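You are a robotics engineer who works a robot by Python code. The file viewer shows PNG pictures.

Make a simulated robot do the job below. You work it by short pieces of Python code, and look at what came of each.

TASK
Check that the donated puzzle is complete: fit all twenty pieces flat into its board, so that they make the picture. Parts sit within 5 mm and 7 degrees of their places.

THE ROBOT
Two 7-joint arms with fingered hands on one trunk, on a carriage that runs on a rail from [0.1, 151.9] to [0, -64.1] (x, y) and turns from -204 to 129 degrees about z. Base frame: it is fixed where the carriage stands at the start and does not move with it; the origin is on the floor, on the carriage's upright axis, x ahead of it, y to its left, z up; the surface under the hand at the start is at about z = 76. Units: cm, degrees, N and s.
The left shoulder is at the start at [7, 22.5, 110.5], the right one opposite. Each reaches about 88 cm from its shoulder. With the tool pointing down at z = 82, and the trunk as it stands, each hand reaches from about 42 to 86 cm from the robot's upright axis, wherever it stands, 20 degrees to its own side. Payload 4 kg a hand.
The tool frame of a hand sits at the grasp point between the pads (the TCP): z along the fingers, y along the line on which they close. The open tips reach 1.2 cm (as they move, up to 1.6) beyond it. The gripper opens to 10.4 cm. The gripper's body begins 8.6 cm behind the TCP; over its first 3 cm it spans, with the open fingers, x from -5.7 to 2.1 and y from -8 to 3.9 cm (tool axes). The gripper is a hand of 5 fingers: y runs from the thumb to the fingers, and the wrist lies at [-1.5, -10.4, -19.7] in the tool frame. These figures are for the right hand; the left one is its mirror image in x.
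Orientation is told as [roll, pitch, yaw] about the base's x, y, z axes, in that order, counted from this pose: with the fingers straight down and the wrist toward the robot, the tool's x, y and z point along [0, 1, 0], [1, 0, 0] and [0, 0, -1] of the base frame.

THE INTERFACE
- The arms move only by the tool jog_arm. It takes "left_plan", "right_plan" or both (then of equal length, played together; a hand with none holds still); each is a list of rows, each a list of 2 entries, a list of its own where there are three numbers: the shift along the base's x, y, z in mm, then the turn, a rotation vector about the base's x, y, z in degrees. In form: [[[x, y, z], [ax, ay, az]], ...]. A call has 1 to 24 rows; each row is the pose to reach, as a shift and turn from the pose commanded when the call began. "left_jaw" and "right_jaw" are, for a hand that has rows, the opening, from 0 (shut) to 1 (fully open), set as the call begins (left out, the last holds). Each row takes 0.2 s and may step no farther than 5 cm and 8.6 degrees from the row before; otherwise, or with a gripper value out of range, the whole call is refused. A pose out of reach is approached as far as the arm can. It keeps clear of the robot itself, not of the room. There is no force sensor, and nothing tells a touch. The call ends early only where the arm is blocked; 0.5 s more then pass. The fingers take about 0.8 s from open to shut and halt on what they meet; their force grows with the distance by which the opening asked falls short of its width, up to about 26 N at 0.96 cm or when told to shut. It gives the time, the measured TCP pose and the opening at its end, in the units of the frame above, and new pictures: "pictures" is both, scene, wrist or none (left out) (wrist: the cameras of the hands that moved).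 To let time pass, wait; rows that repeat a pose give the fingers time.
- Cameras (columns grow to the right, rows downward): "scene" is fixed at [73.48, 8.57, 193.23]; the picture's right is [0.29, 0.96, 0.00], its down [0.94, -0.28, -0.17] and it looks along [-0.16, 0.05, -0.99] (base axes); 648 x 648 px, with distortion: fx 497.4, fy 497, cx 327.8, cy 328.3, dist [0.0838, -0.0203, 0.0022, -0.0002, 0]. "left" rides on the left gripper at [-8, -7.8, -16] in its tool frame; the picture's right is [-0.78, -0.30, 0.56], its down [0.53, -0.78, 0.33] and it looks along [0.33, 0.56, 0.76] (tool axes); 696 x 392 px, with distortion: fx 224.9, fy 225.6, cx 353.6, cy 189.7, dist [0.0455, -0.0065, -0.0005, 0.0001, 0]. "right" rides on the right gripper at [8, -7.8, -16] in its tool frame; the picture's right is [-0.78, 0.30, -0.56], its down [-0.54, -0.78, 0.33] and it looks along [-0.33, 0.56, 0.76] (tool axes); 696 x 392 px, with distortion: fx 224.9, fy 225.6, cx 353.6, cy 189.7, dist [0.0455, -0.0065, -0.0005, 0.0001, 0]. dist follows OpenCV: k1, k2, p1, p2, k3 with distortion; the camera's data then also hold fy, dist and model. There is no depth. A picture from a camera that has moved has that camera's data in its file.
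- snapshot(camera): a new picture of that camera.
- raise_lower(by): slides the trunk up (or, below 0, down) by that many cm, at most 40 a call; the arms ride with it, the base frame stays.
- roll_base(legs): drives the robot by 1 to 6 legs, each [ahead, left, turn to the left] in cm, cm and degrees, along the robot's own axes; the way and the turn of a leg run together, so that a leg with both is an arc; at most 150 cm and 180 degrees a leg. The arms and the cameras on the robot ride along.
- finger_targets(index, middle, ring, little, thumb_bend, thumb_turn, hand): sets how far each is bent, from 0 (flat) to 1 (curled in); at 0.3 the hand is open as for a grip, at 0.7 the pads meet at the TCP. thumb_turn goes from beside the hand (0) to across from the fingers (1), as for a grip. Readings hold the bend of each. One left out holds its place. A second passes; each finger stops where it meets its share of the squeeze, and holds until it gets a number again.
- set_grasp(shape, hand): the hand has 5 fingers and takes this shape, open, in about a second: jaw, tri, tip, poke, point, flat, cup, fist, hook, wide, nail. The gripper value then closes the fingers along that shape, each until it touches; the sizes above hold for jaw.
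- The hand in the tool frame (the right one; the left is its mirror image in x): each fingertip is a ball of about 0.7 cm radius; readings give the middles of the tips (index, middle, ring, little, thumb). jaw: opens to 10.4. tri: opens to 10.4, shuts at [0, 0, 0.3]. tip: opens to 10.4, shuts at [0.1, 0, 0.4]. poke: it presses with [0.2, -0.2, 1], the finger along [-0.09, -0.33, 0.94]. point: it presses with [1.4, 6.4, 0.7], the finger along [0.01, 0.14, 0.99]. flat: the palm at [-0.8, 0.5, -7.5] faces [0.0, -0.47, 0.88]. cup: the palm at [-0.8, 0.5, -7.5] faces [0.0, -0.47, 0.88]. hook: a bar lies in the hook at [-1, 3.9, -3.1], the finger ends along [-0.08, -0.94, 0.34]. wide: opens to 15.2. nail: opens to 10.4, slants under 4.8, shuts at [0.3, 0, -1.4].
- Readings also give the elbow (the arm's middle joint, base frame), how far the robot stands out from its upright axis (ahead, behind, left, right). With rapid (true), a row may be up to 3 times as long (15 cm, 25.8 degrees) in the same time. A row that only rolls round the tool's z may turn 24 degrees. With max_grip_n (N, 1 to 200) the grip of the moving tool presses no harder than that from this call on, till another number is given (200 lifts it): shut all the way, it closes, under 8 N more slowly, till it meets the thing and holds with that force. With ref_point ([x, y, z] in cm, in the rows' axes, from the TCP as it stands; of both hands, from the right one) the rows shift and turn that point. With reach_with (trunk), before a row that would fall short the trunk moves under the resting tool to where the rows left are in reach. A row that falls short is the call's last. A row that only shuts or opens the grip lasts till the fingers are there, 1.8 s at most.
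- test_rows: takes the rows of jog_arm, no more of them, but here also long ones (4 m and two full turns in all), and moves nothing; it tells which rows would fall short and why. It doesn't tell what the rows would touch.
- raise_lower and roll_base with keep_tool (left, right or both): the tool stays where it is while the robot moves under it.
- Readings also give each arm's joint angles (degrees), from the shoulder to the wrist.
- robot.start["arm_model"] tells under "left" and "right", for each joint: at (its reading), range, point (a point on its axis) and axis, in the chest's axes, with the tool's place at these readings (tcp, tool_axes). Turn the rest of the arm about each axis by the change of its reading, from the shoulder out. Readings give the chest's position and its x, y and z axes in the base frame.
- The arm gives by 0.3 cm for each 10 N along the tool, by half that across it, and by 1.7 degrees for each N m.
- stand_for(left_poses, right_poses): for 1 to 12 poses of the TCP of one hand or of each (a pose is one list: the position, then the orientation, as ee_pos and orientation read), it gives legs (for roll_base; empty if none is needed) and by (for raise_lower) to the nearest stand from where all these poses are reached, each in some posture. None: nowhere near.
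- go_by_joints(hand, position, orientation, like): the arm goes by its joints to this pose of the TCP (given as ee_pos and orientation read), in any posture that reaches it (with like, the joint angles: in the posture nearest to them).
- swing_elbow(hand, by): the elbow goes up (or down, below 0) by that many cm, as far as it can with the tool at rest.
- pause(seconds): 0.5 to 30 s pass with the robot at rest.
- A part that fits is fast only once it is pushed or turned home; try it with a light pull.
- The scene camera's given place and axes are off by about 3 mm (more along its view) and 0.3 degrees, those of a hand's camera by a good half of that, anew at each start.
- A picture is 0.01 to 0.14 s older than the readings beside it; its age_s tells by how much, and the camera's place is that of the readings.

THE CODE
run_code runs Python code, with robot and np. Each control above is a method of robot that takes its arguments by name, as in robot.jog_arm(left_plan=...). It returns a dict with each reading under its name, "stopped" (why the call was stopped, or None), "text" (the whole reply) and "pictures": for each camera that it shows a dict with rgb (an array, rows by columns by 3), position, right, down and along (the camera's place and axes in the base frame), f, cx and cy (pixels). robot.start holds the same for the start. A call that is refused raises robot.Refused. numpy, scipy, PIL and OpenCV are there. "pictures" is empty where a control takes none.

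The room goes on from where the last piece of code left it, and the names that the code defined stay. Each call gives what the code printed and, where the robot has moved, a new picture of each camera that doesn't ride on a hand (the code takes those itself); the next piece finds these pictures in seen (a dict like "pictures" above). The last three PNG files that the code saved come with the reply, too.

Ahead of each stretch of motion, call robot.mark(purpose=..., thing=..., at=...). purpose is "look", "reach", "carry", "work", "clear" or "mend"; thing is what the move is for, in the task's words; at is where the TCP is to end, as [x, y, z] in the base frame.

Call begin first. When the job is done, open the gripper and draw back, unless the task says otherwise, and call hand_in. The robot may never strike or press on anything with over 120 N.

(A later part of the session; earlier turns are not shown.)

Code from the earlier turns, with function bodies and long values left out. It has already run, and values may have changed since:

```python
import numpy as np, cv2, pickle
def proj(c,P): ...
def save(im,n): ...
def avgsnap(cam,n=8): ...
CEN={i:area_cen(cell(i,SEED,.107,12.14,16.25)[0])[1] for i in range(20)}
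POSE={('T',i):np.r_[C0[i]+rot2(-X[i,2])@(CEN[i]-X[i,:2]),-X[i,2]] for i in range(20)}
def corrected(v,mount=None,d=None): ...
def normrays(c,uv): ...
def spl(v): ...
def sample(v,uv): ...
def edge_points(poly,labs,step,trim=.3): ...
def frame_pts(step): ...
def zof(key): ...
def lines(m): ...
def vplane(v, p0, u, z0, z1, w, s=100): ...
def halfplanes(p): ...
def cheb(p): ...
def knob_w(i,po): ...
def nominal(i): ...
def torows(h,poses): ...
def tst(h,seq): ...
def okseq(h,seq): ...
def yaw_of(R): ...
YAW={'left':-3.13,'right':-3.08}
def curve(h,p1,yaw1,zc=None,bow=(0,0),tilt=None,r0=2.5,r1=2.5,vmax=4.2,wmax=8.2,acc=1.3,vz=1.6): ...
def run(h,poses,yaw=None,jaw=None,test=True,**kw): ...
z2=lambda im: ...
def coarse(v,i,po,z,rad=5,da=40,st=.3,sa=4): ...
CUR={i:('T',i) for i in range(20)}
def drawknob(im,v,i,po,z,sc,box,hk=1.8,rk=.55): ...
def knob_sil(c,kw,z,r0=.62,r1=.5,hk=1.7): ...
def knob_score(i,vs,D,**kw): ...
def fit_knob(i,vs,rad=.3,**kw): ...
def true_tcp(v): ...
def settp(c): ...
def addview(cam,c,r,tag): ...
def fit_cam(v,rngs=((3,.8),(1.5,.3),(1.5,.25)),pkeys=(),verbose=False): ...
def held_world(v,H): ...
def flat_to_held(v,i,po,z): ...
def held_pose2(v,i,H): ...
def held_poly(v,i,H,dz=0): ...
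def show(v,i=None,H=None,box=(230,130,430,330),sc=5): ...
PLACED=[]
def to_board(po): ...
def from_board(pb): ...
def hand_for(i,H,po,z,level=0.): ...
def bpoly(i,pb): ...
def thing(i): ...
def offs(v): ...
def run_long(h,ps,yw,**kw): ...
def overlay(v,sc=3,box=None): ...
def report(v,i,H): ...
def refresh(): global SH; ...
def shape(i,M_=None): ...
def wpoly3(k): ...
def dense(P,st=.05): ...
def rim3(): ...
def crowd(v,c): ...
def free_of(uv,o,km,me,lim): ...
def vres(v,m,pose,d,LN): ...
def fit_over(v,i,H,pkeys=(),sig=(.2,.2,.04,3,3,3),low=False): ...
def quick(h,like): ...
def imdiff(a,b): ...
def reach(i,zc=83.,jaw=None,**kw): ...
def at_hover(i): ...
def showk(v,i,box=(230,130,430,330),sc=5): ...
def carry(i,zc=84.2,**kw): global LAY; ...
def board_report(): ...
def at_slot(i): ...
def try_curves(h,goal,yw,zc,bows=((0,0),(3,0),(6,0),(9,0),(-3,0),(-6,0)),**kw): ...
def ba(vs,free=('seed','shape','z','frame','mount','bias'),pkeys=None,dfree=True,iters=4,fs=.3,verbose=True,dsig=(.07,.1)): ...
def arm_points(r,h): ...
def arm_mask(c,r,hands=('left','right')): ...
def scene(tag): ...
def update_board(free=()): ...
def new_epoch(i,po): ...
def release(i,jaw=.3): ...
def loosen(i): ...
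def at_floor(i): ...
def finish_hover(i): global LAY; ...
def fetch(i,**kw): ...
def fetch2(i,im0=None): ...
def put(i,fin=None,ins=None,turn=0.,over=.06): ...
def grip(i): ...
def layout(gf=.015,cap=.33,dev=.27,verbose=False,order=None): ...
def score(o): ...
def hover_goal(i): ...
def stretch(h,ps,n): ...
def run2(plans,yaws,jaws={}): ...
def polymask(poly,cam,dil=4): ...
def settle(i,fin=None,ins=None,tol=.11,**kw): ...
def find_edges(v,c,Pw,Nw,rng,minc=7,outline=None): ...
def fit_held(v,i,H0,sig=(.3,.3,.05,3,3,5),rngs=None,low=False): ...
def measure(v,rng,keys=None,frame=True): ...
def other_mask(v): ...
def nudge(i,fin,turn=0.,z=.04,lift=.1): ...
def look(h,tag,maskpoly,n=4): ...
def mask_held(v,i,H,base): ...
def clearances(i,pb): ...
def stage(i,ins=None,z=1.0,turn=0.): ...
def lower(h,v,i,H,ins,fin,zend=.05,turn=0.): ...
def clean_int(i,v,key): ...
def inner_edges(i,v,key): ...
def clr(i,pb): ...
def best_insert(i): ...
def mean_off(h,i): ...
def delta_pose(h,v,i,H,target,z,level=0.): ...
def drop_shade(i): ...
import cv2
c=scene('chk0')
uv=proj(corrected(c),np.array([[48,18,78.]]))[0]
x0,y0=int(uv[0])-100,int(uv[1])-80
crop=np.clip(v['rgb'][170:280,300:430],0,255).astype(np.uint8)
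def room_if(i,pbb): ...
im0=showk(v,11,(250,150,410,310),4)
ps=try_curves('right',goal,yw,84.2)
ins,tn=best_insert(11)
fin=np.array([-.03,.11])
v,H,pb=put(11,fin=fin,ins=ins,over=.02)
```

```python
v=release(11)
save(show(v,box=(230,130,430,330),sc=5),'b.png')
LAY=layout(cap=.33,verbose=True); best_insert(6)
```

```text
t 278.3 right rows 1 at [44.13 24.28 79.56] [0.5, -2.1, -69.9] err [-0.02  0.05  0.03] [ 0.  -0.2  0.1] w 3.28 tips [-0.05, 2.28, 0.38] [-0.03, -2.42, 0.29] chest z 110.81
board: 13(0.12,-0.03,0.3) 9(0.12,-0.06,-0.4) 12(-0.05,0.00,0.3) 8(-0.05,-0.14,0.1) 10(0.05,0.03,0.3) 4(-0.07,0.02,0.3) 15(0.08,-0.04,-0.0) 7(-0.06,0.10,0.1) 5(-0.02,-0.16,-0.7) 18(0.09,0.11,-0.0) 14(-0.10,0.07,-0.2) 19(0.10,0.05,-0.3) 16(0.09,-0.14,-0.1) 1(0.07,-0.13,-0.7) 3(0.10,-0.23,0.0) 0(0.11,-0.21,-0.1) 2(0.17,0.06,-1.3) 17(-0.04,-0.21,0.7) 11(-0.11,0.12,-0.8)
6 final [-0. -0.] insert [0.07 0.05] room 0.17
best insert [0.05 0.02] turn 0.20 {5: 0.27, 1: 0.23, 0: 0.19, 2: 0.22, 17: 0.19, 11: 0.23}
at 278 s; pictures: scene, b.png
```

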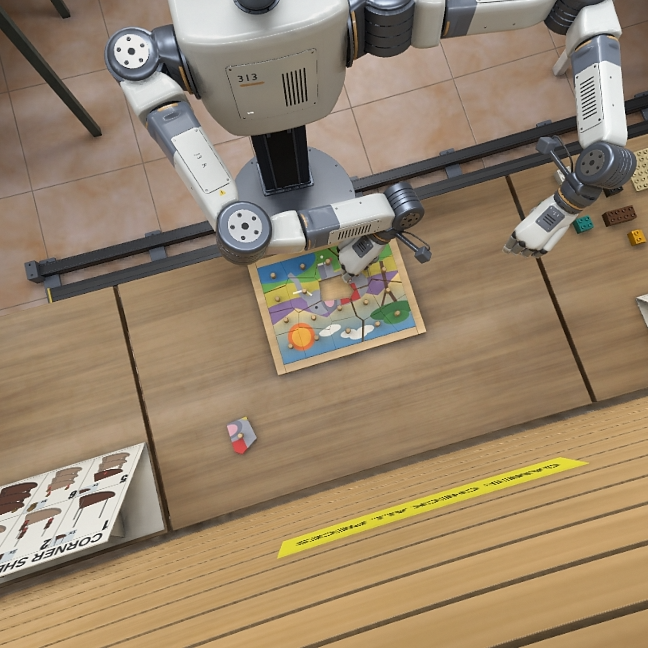

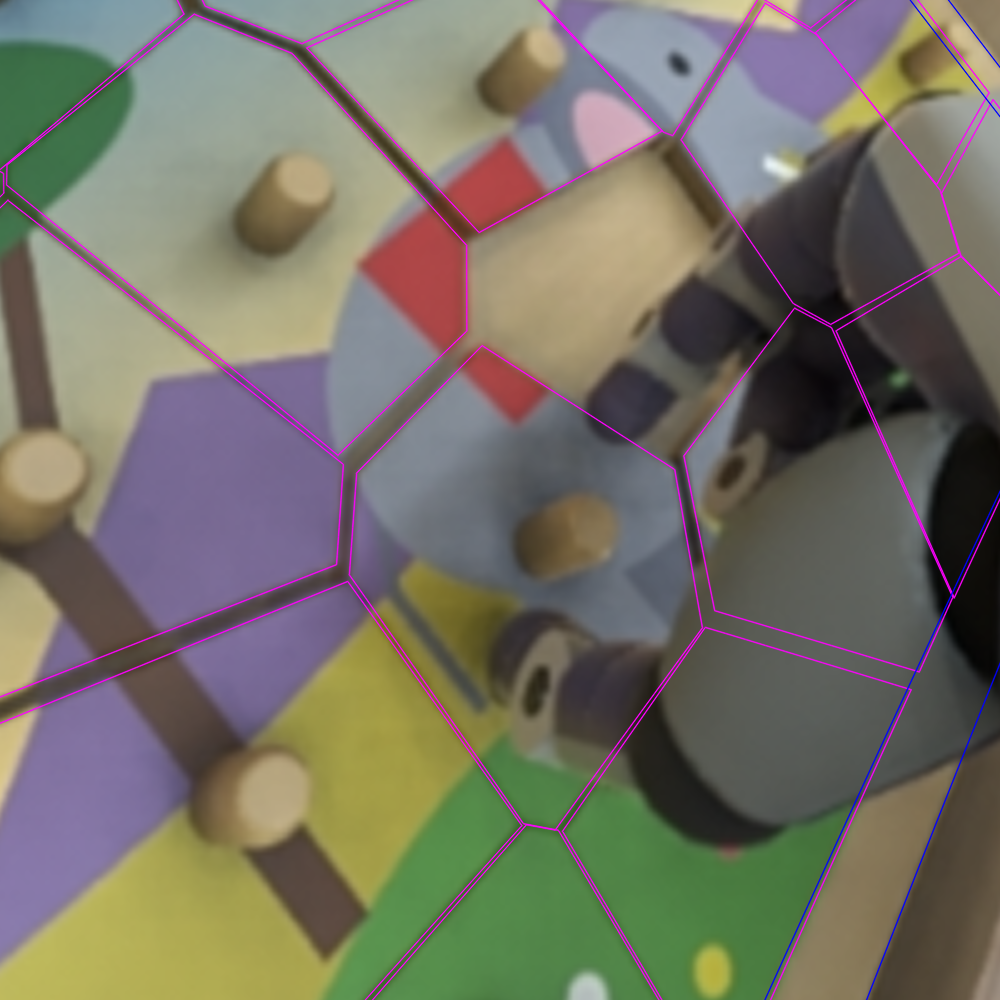

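```python
fetch(6)
```

```text
t 282.0 right rows 16 at [ 73.01 -11.85  81.57] [-0.2, 0.1, -30.2] err [ 0.34 -0.   -0.07] [-0.1  0.2 -0.2] w 3.29 tips [-0.05, 2.28, 0.38] [-0.03, -2.42, 0.29] chest z 110.52
match 0.125 shift 0.42 turn -4
pose refined by [ 0.109  0.096 -0.026] offset [0.349 0.129 0.099] [-0.082  0.052 -0.148]
knob [ 0.07 -0.13] inner pts 73
board: 13(0.11,-0.03,0.3) 9(0.11,-0.07,-0.4) 12(-0.05,-0.00,0.3) 8(-0.05,-0.15,0.2) 10(0.05,0.03,0.3) 4(-0.06,0.03,0.3) 15(0.07,-0.05,-0.1) 7(-0.05,0.11,0.3) 5(-0.03,-0.15,-0.6) 18(0.09,0.12,-0.1) 14(-0.11,0.07,-0.3) 19(0.09,0.05,-0.3) 16(0.08,-0.14,-0.0) 1(0.06,-0.12,-0.7) 3(0.09,-0.22,-0.0) 0(0.10,-0.20,-0.1) 2(0.16,0.06,-1.3) 17(-0.05,-0.20,0.6) 11(-0.11,0.13,-0.8)
t 283.2 right rows 4 at [ 72.52 -11.92  78.33] [-0.2, 0.0, -30.2] err [ 0.12  0.01 -0.08] [-0.2  0.1 -0.2] w 3.29 tips [-0.05, 2.28, 0.38] [-0.03, -2.42, 0.29] chest z 110.52
knob in tool [ 0.12 -0.06  1.45]
t 285.1 right rows 1 at [ 72.52 -11.91  78.35] [-0.2, 0.0, -30.2] err [ 0.12  0.02 -0.06] [-0.2  0.1 -0.2] w 0.84 tips [0.11, 0.83, 0.41] [0.02, -1.37, 0.23] chest z 110.52
held: change [ 0.06 -0.19 -0.01 -0.09  0.06 -0.38] sd [0.01 0.01 0.02 0.48 0.66 0.29] n 98 inner 28 mad 0.07 in tool [ 0.17 -0.34  1.44] tilt [-0.1  0. ]
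plan (array([-0., -0.]), array([0.057, 0.057]), np.float64(0.17083125451070155)) least room later 0.17
t 289.2 right rows 18 at [46.64 18.56 80.47] [-0.2, 0.0, 48.0] err [ 0.24  0.02 -0.21] [-0.1 -0.1 -0.2] w 0.81 tips [0.11, 0.83, 0.41] [0.02, -1.37, 0.23] chest z 110.44
held: change [ 0.04 -0.   -0.03  0.49  0.13  0.16] sd [0.01 0.01 0.03 0.65 0.73 0.36] n 97 inner 28 mad 0.08 in tool [ 0.21 -0.34  1.41] tilt [0.2 0.2]
cam sd [0.003 0.004 0.005 0.025 0.035 0.015] offset [ 0.301 -0.046  0.009] [-0.122 -0.17  -0.177]
piece 6 rel nominal [ 0.119 -0.049] turn -0.34 above floor 1.28
board: 13(0.11,-0.04,0.4) 9(0.10,-0.08,-0.4) 12(-0.05,-0.00,0.3) 8(-0.06,-0.16,-0.1) 10(0.05,0.03,0.2) 4(-0.05,0.03,0.1) 15(0.07,-0.05,-0.1) 7(-0.06,0.12,-0.1) 5(-0.04,-0.16,-0.6) 18(0.08,0.12,-0.1) 14(-0.11,0.08,-0.2) 19(0.09,0.06,-0.3) 16(0.08,-0.14,-0.0) 1(0.06,-0.12,-0.7) 3(0.09,-0.22,-0.0) 0(0.10,-0.20,-0.1) 2(0.16,0.07,-1.3) 17(-0.05,-0.22,0.8) 11(-0.11,0.14,-0.8)
held: change [ 0.   -0.   -0.01  0.08 -0.04  0.04] sd [0.01 0.01 0.02 0.6  0.67 0.33] n 97 inner 28 mad 0.09 in tool [ 0.22 -0.34  1.4 ] tilt [0.3 0.3]
piece 6 rel nominal [ 0.111 -0.056] turn -0.38 above floor 1.29
plan: final [-0. -0.] insert [0.06 0.06] room 0.16 | later {6: 0.16}
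at 289 s; pictures: scene, a.png
```

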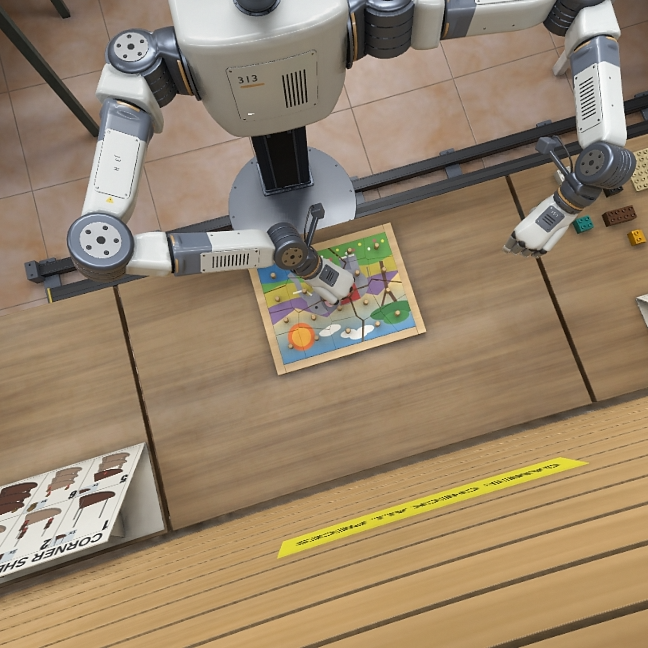

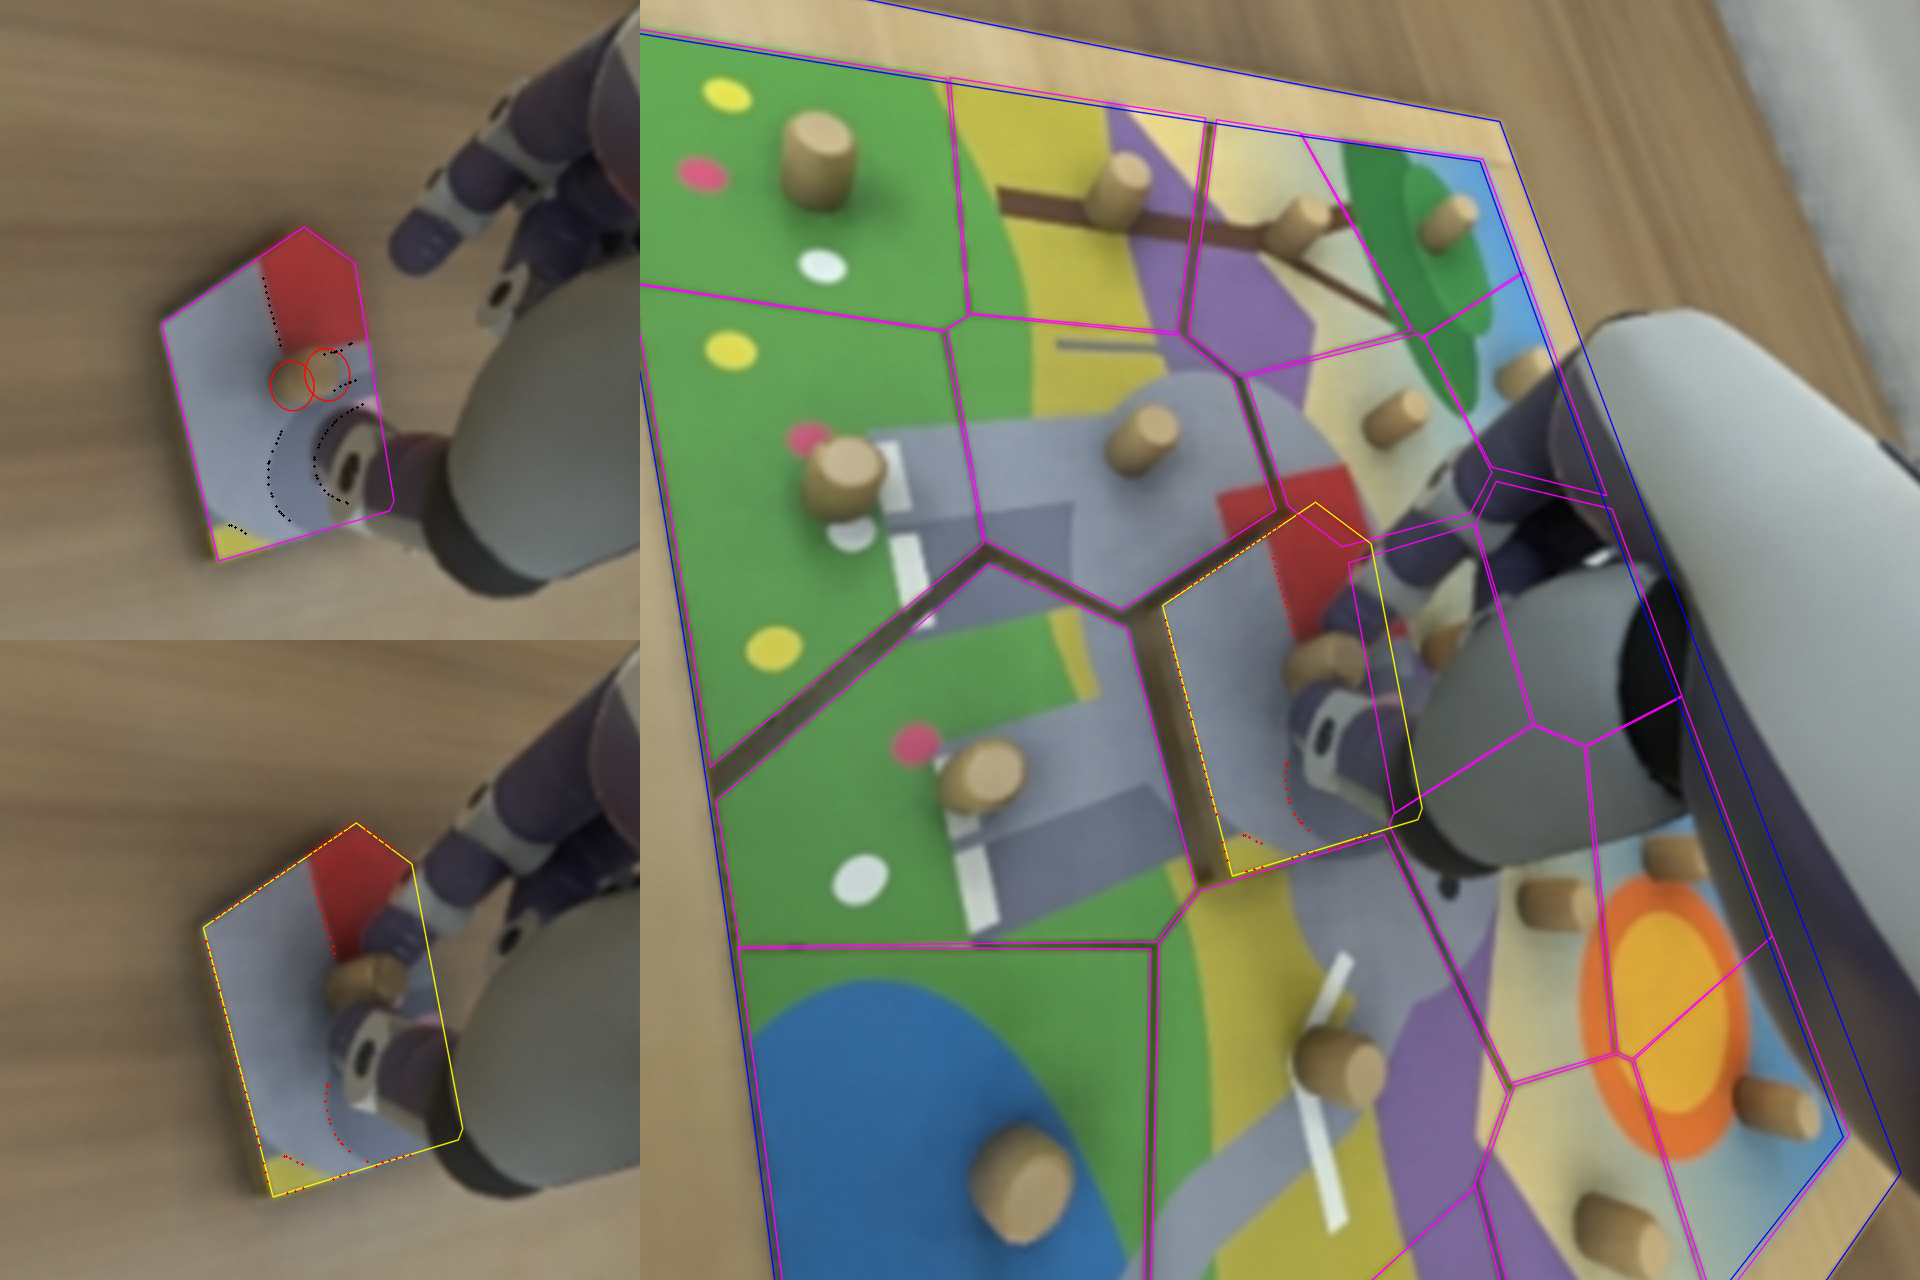

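```python
ins,tn=best_insert(6)
assert np.linalg.norm(ins)<.3 and abs(tn)<2
v,H,pb=stage(6,ins=ins,turn=tn,z=.92)
save(show(v,6,H,sc=5),'a.png')
```

```text
best insert [0.05 0.03] turn 0.22 {5: 0.3, 1: 0.23, 0: 0.19, 2: 0.22, 17: 0.18, 11: 0.23}
t 289.9 right rows 1 at [46.41 18.65 80.19] [-0.1, -0.2, 48.7] err [ 0.08  0.02 -0.12] [-0.1 -0.  -0.1] w 0.81 tips [0.11, 0.83, 0.41] [0.02, -1.37, 0.23] chest z 110.46
held: change [-0.    0.    0.    0.06 -0.18  0.09] sd [0.01 0.01 0.02 0.58 0.66 0.3 ] n 101 inner 28 mad 0.07 in tool [ 0.21 -0.34  1.4 ] tilt [0.1 0.2]
piece 6 rel nominal [0.004 0.059] turn 0.36 above floor 0.92
  offset [ 0.255 -0.027  0.014] [-0.028 -0.063  0.062] {5: 0.31, 1: 0.28, 0: 0.22, 2: 0.23, 17: 0.15, 11: 0.18}
at 290 s; pictures: scene, a.png
```

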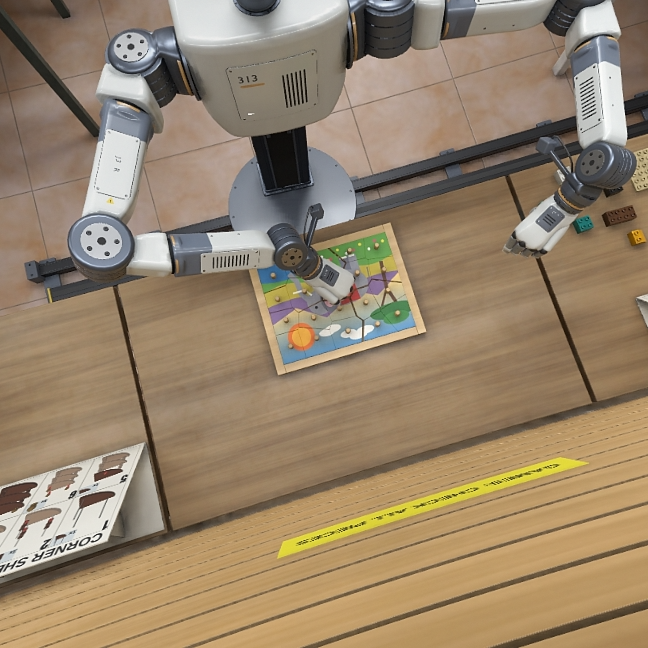

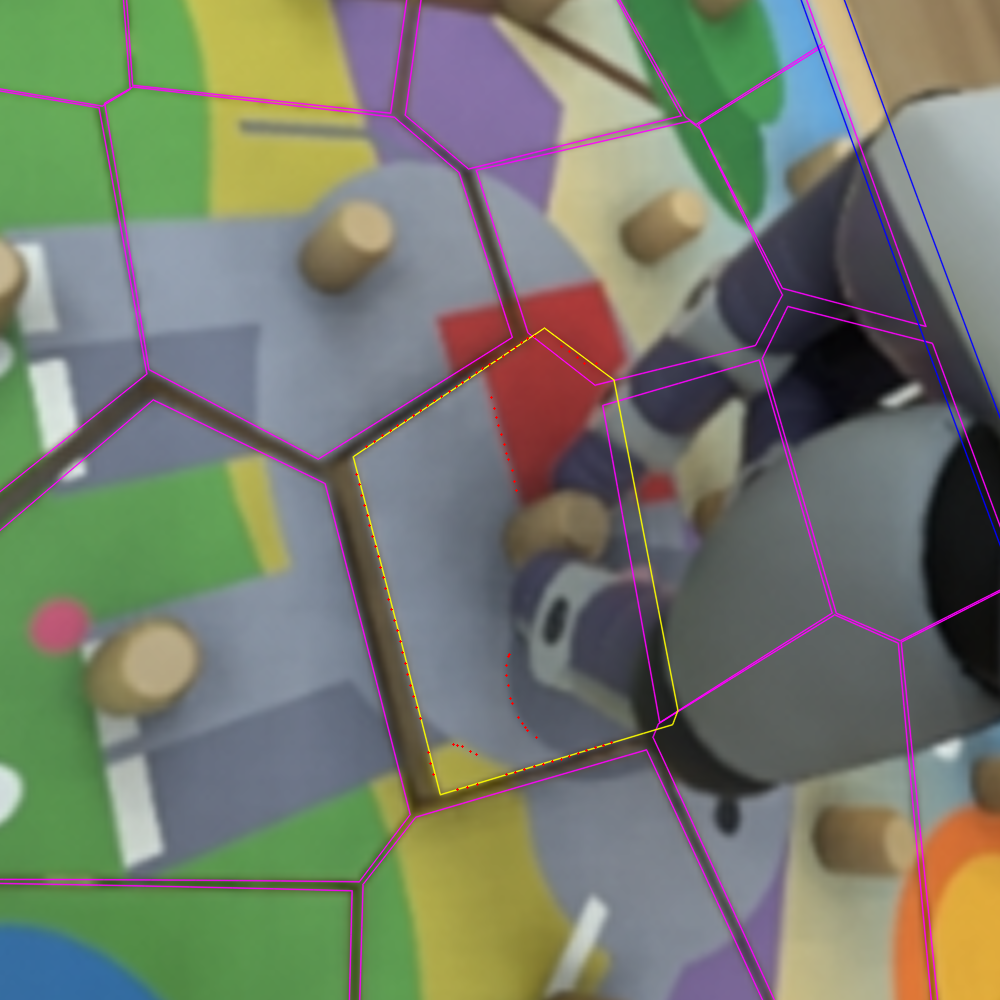

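```python
ins=np.array([.04,.02])
v,H,pb=put(6,fin=ins,ins=ins,turn=.2,over=0); print(clearances(6,pb))
save(np.hstack([show(v,box=(230,130,430,330),sc=4),show(v,6,H,sc=4)]),'a.png')
```

```text
t 291.0 right rows 4 at [46.54 18.71 79.4 ] [0.0, -0.2, 48.7] err [ 0.19  0.11 -0.04] [-0.2  0.1 -0.1] w 0.81 tips [0.11, 0.83, 0.41] [0.02, -1.37, 0.23] chest z 110.46
held: change [-0.02 -0.01  0.    0.39 -0.03  0.03] sd [0.02 0.01 0.04 0.91 1.24 0.39] n 47 inner 28 mad 0.07 in tool [ 0.2  -0.35  1.4 ] tilt [0.4 0.5]
piece 6 rel nominal [0.033 0.046] turn 0.31 above floor 0.07
  if it kept its pose in the hand: piece 6 rel nominal [0.027 0.067] turn 0.34 above floor 0.07
  offset [0.266 0.01  0.029] [-0.141  0.035  0.083] cam sd [0.005 0.013 0.01 ]
board: 13(0.11,-0.05,0.5) 9(0.10,-0.09,-0.4) 12(-0.05,-0.00,0.3) 8(-0.06,-0.17,-0.1) 10(0.05,0.04,0.2) 4(-0.05,0.02,0.1) 15(0.07,-0.05,-0.1) 7(-0.06,0.12,-0.1) 5(-0.03,-0.18,-0.5) 18(0.07,0.13,-0.0) 14(-0.11,0.08,-0.1) 19(0.08,0.07,-0.3) 16(0.08,-0.14,-0.0) 1(0.06,-0.13,-0.8) 3(0.09,-0.22,-0.0) 0(0.10,-0.20,-0.1) 2(0.16,0.06,-1.3) 17(-0.04,-0.23,0.8) 11(-0.10,0.14,-0.9)
{5: 0.32, 1: 0.26, 0: 0.2, 2: 0.21, 17: 0.17, 11: 0.2}
at 291 s; pictures: scene, a.png
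```

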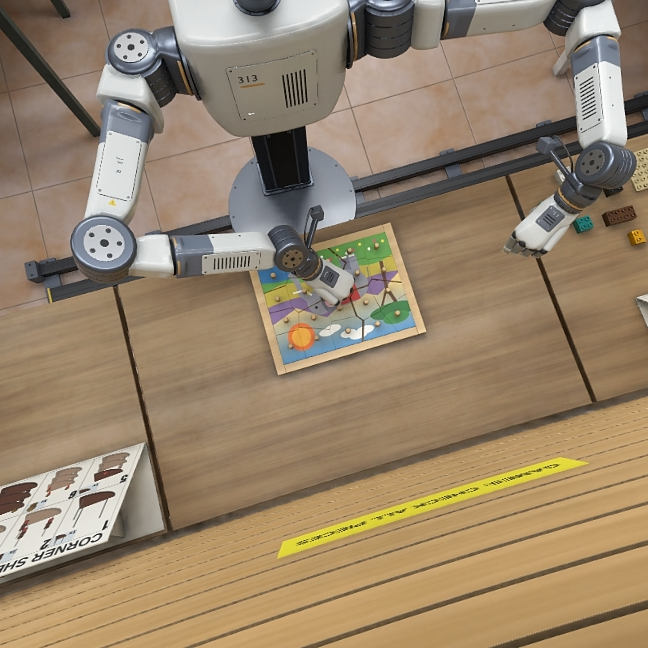

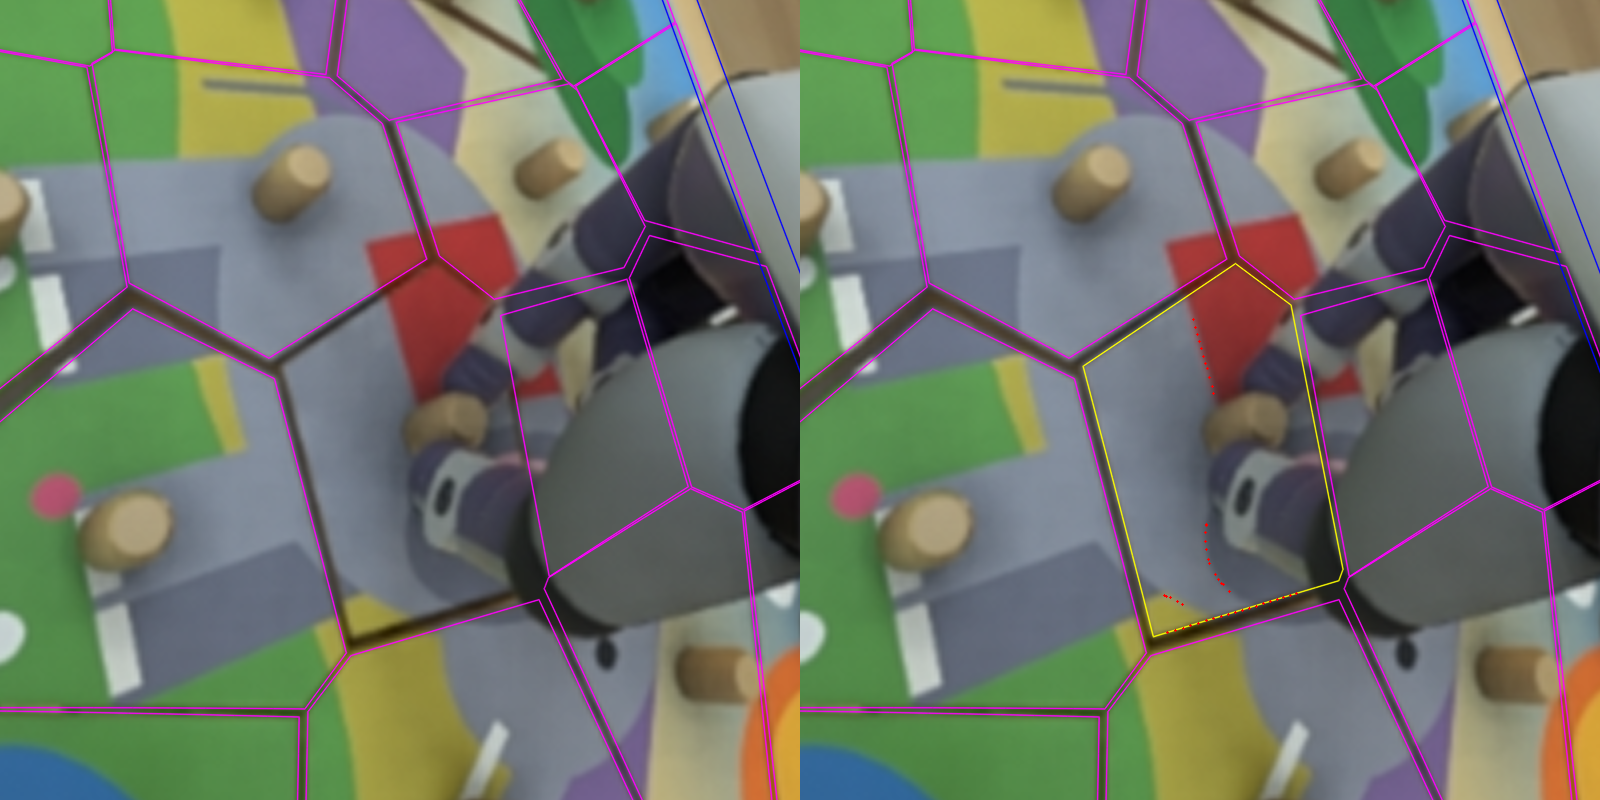

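```python
v=release(6)
h='right'; goal=np.array([48,-14,90.]); yw=YAW[h]
ps=try_curves(h,goal,yw,86.,r0=2.2,vz=2.)
for p,R in ps[:5]: print(p.round(1))
robot.mark(purpose='clear',thing=thing(6),at=goal.tolist())
run(h,ps,yw,test=False)
c=scene('final'); update_board()
uv=proj(corrected(c),np.array([[48,18,78.]]))[0]
x0,y0=int(uv[0])-100,int(uv[1])-85
crop=np.clip(c['rgb'][y0:y0+170,x0:x0+200],0,255).astype(np.uint8)[::-1,::-1]
save(cv2.resize(crop,None,fx=6,fy=6,interpolation=cv2.INTER_CUBIC),'a.png')
for cam,nm in(('left','b.png'),('right','c.png')):
    s=avgsnap(cam,4); im=np.clip(s['rgb'],0,255).astype(np.uint8); save(cv2.resize(im,None,fx=2.5,fy=2.5,interpolation=cv2.INTER_CUBIC),nm)
```

```text
t 292.3 right rows 1 at [46.55 18.71 79.43] [-0.1, -0.2, 48.7] err [ 0.2   0.11 -0.01] [-0.2  0.  -0.1] w 3.35 tips [0.04, 2.34, 0.39] [0.05, -2.38, 0.32] chest z 110.46
board: 13(0.11,-0.04,0.4) 9(0.10,-0.10,-0.4) 12(-0.05,-0.00,0.3) 8(-0.06,-0.17,-0.2) 10(0.05,0.04,0.1) 4(-0.05,0.02,0.1) 15(0.07,-0.05,-0.1) 7(-0.06,0.11,-0.1) 5(-0.03,-0.18,-0.5) 18(0.08,0.14,-0.0) 14(-0.12,0.08,-0.1) 19(0.07,0.07,-0.3) 16(0.08,-0.14,-0.0) 1(0.06,-0.14,-0.9) 3(0.09,-0.22,-0.0) 0(0.08,-0.21,-0.1) 2(0.16,0.06,-1.4) 17(-0.04,-0.23,0.8) 11(-0.11,0.14,-0.9) 6(0.03,0.04,0.3)
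Traceback (most recent call last):
  File "code101", line 3, in <module>
    ps=try_curves(h,goal,yw,86.,r0=2.2,vz=2.)
  File "code37", line 12, in try_curves
    raise RuntimeError(t['text'])
RuntimeError: right hand would fall short: row 11, 12, 13, 14, 15 (row 11: joint 7 at its end (1 is at the shoulder); short by 0.9 cm and 0.0 degrees; another posture of the arm reaches the last pose; with reach_with the robot looks for a place from which the rows are in reach)
right fingertips at the last pose, as now bent (base frame): [[49.6, -12.3, 89.5], [48.5, -14.9, 94.8], [49.5, -16.2, 95.7], [50.2, -17.1, 96.1], [46.5, -15.8, 89.6]]
at 292 s; pictures: scene
```

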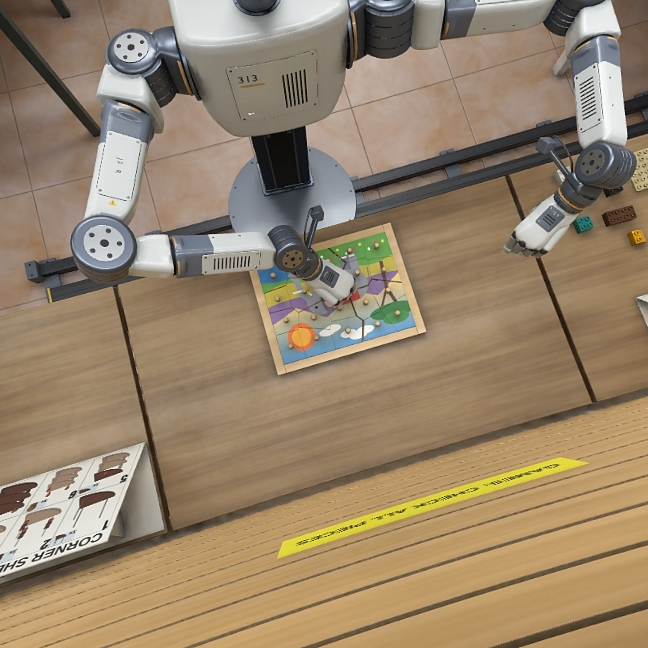

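```python
h='right'; goal=np.array([48,-14,90.]); yw=10
ps=try_curves(h,goal,yw,86.,r0=2.2,vz=2.)
for p,R in ps[:5]: print(p.round(1))
robot.mark(purpose='clear',thing=thing(6),at=goal.tolist())
run(h,ps,yw,test=False)
c=scene('final'); update_board()
uv=proj(corrected(c),np.array([[48,18,78.]]))[0]
x0,y0=int(uv[0])-100,int(uv[1])-85
crop=np.clip(c['rgb'][y0:y0+170,x0:x0+200],0,255).astype(np.uint8)[::-1,::-1]
save(cv2.resize(np.ascontiguousarray(crop),None,fx=6,fy=6,interpolation=cv2.INTER_CUBIC),'a.png')
for cam,nm in(('left','b.png'),('right','c.png')):
    s=avgsnap(cam,4); im=np.clip(s['rgb'],0,255).astype(np.uint8); save(cv2.resize(im,None,fx=2.5,fy=2.5,interpolation=cv2.INTER_CUBIC),nm)
```

```text
[46.3 18.6 80.1]
[46.3 18.6 81.8]
[46.3 18.6 83.8]
[46.4 17.8 85.4]
[46.5 15.4 86.3]
t 295.5 right rows 14 at [ 47.95 -14.01  89.86] [0.2, -0.2, 10.1] err [-0.05 -0.01 -0.14] [ 0.2 -0.2  0.1] w 3.35 tips [0.04, 2.34, 0.39] [0.05, -2.38, 0.32] chest z 110.76
board: 13(0.11,-0.03,0.4) 9(0.10,-0.09,-0.4) 12(-0.05,-0.00,0.3) 8(-0.06,-0.16,-0.2) 10(0.05,0.04,0.1) 4(-0.05,0.02,0.1) 15(0.05,-0.05,-0.1) 7(-0.06,0.12,-0.1) 5(-0.04,-0.16,-0.6) 18(0.08,0.14,-0.0) 14(-0.12,0.08,-0.1) 19(0.07,0.08,-0.3) 16(0.07,-0.13,0.0) 1(0.06,-0.13,-0.8) 3(0.09,-0.20,-0.1) 0(0.09,-0.20,-0.3) 2(0.16,0.07,-1.2) 17(-0.05,-0.22,0.8) 11(-0.11,0.15,-0.9) 6(0.01,0.08,0.6)
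at 296 s; pictures: scene, a.png, b.png, c.png
```

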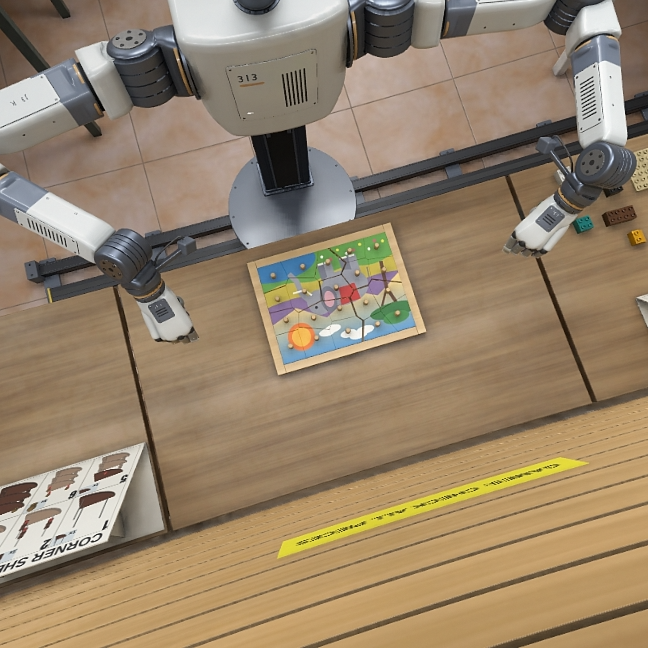

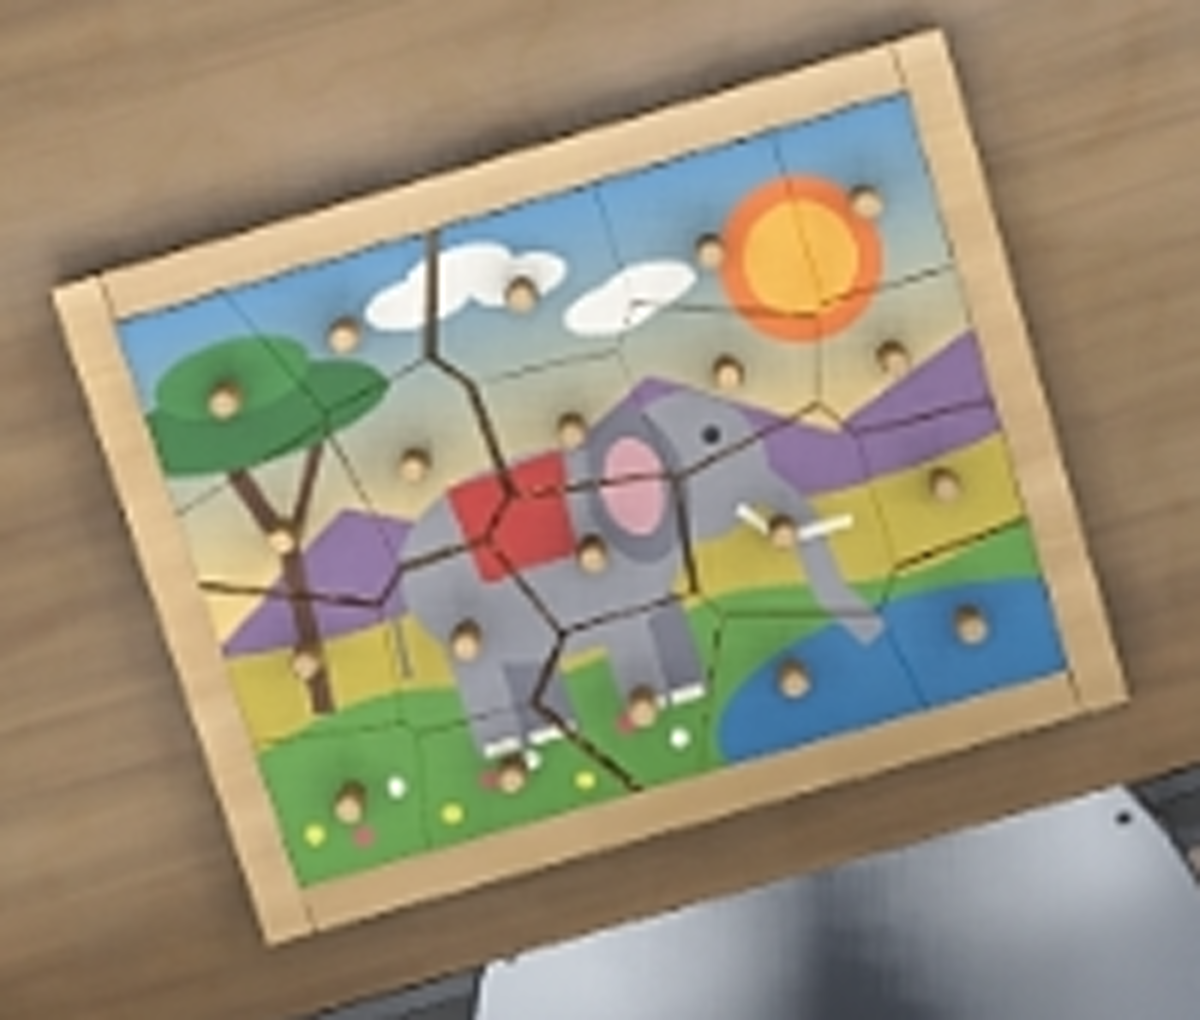

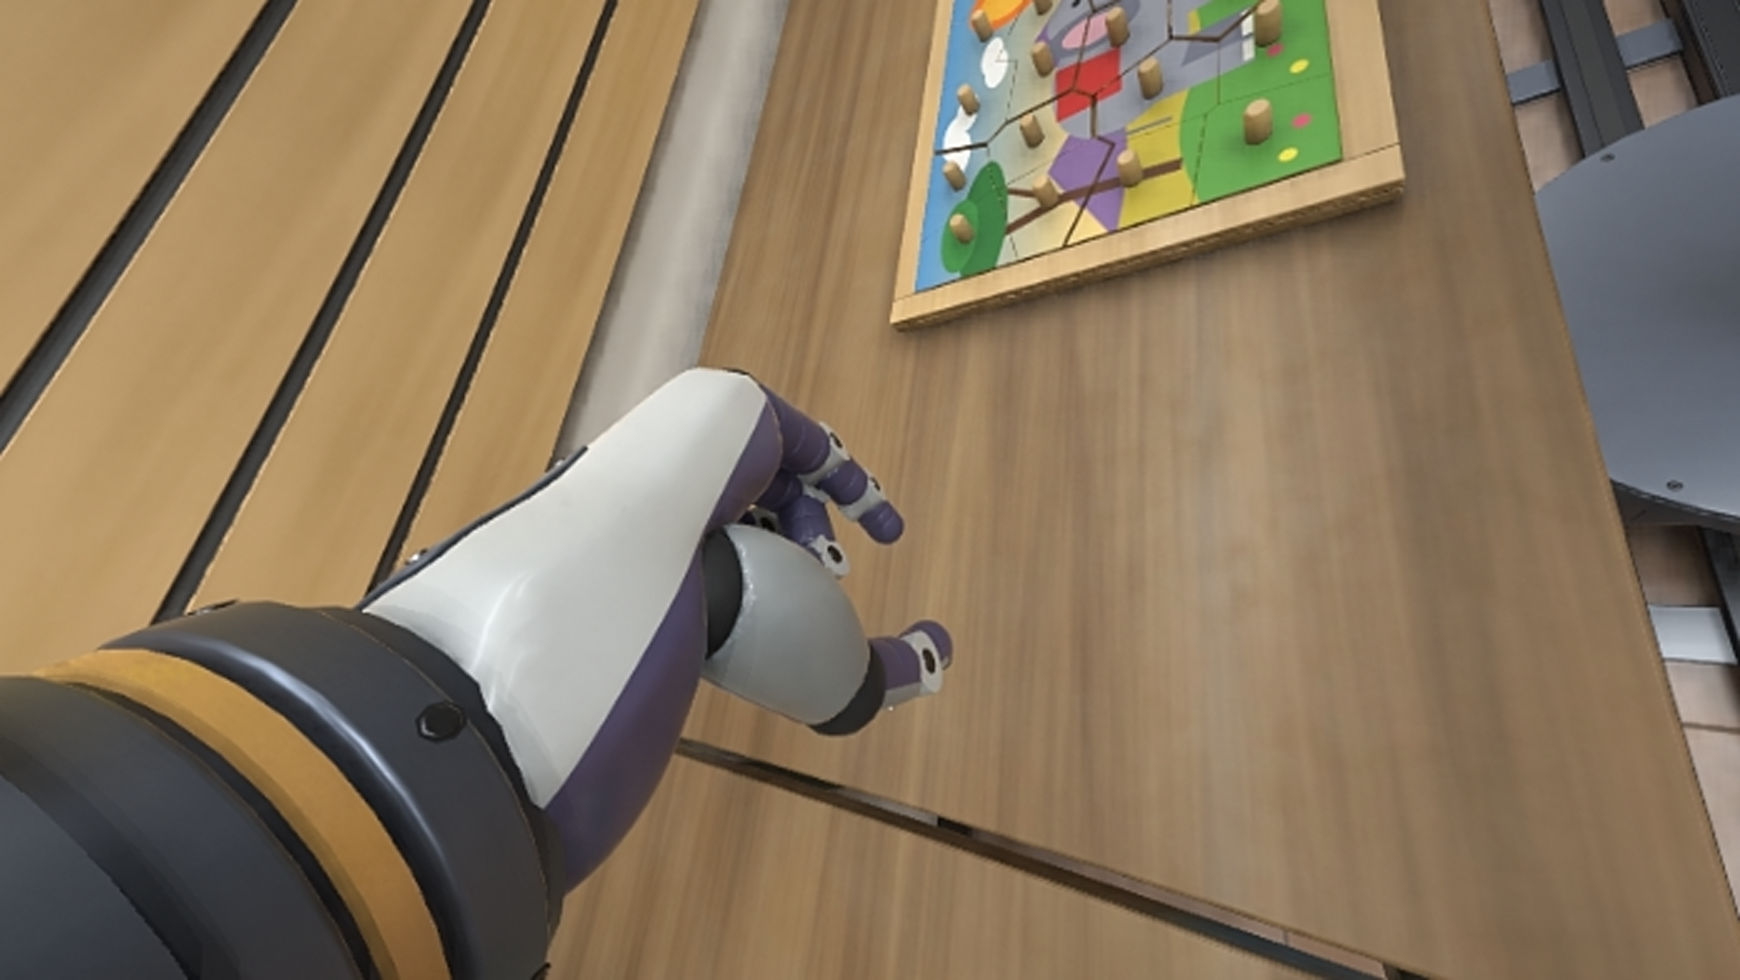

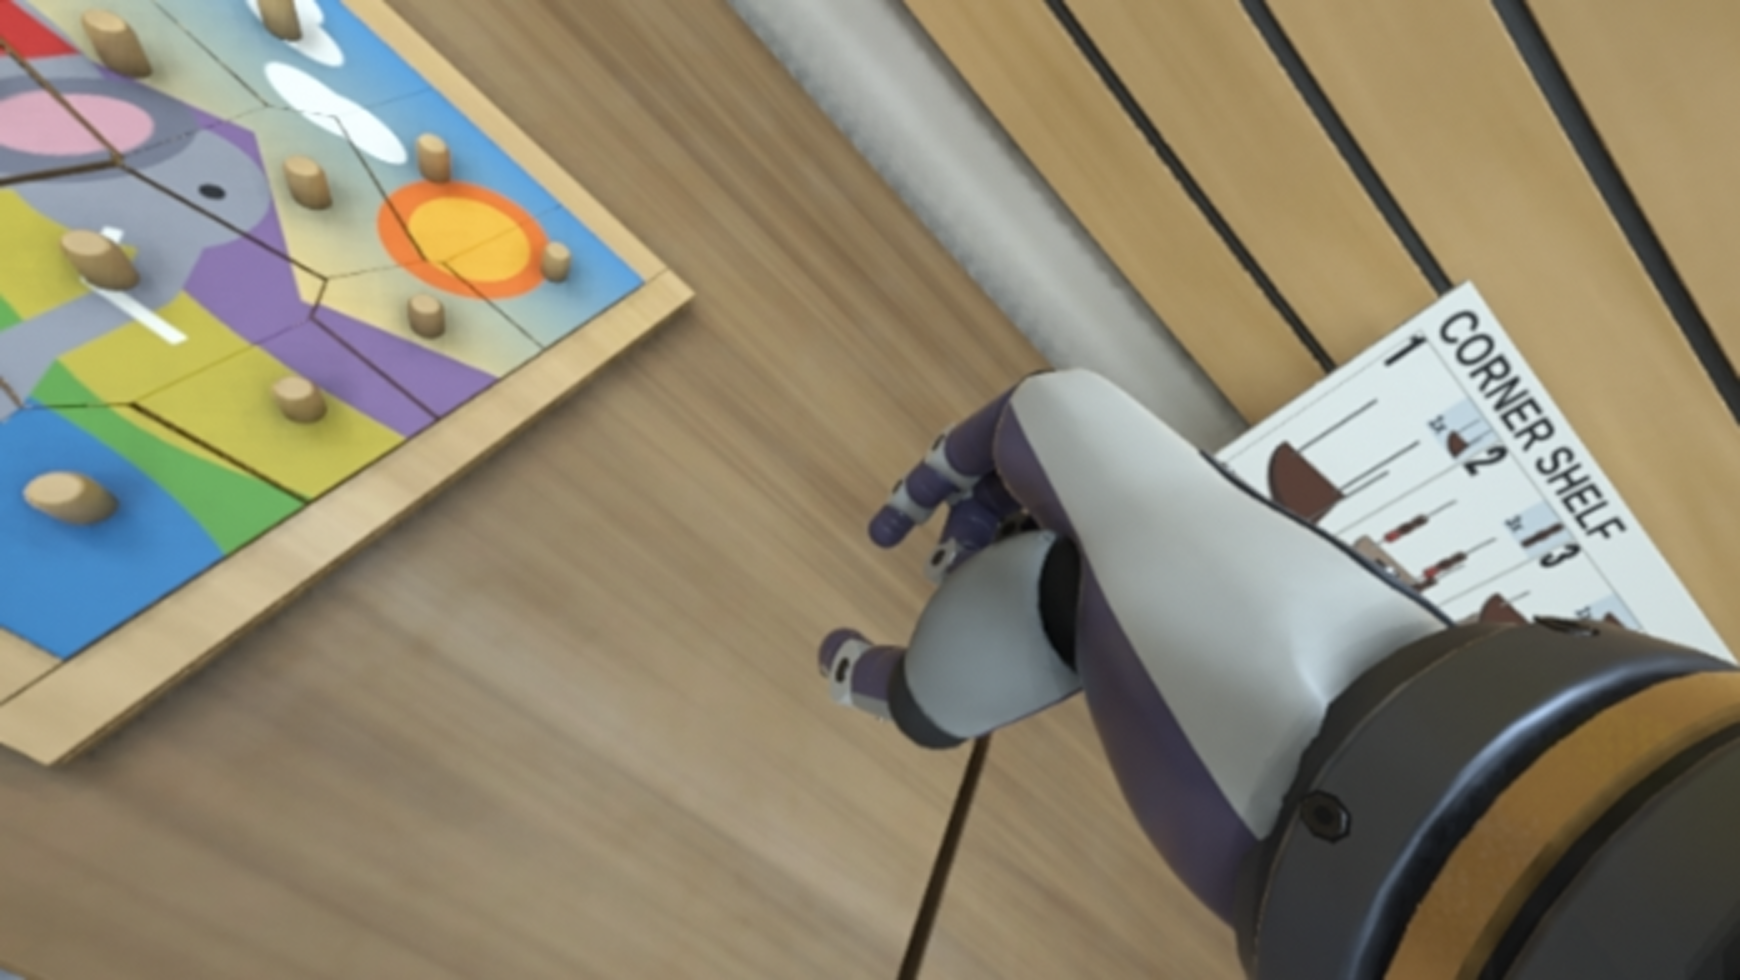

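```python
a=robot.start['pictures']['scene']['rgb']; b=np.clip(c['rgb'],0,255).astype(np.uint8)
save(cv2.resize(np.hstack([a,b]),None,fx=1.4,fy=1.4,interpolation=cv2.INTER_CUBIC),'a.png')
e=np.array([np.r_[to_board(POSE[CUR[k]])[:2]-CEN[k],np.degrees(to_board(POSE[CUR[k]])[2])] for k in PLACED])
print(len(set(PLACED)),'max off cm',np.linalg.norm(e[:,:2],axis=1).max().round(2),'max turn',np.abs(e[:,2]).max().round(1))
```

```text
20 max off cm 0.22 max turn 1.2
at 296 s; pictures: a.png
```

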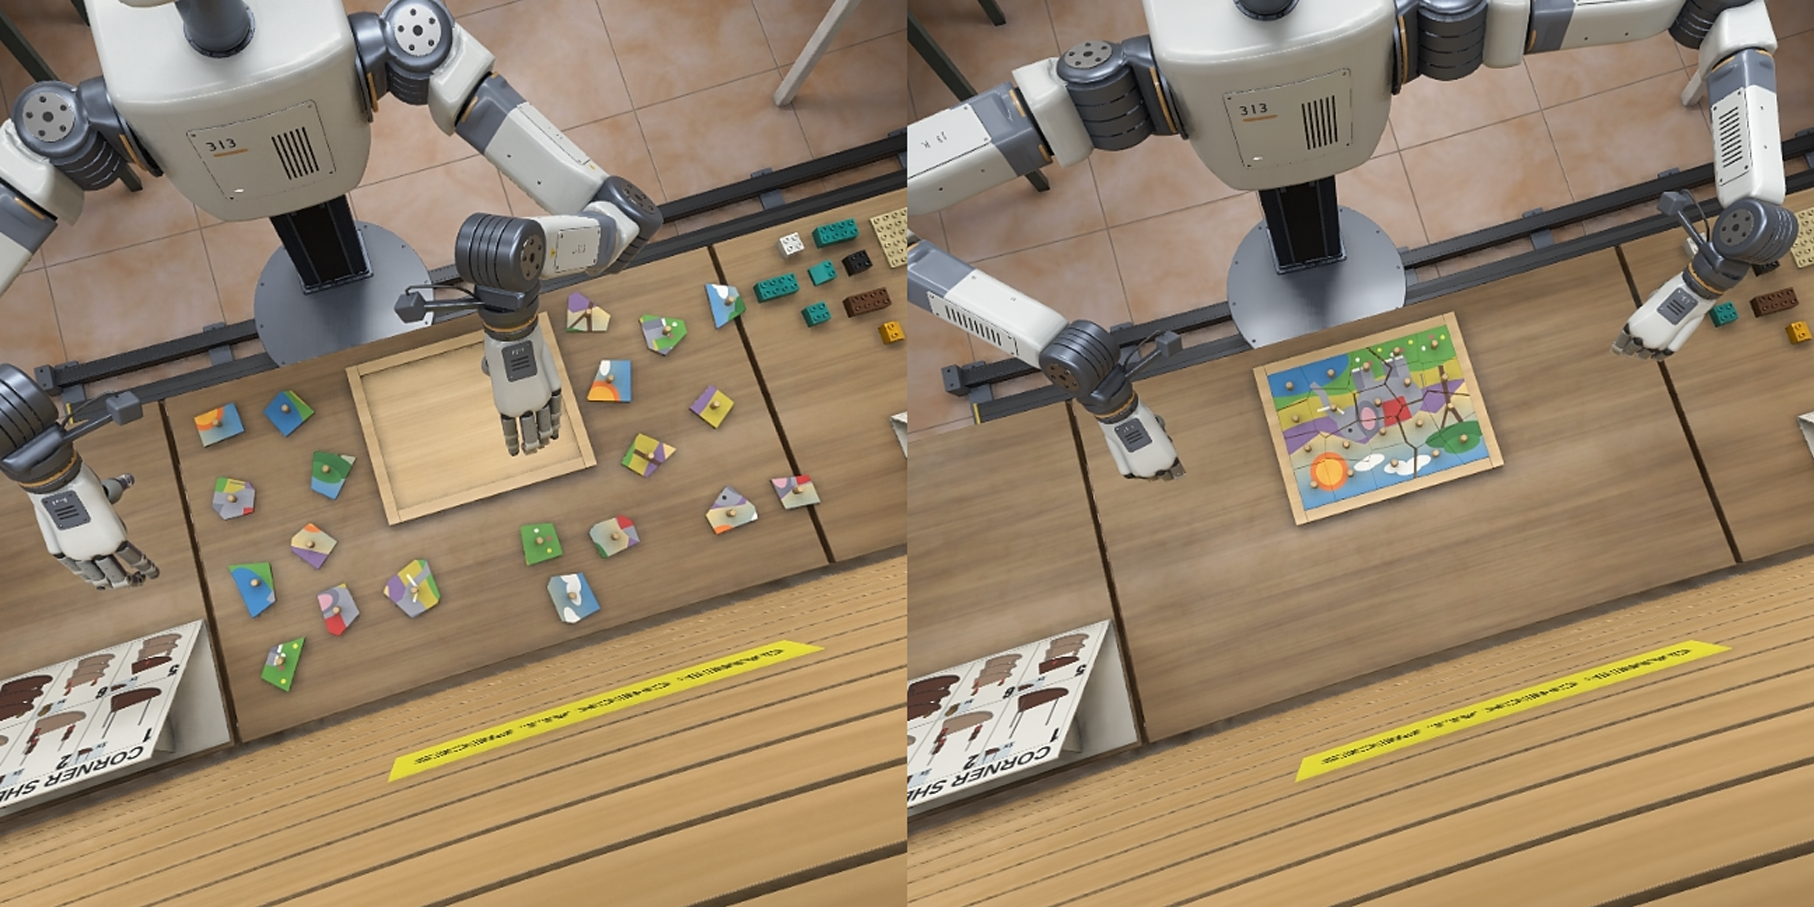

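Request:
hand_in()

```text
Handed in.
```

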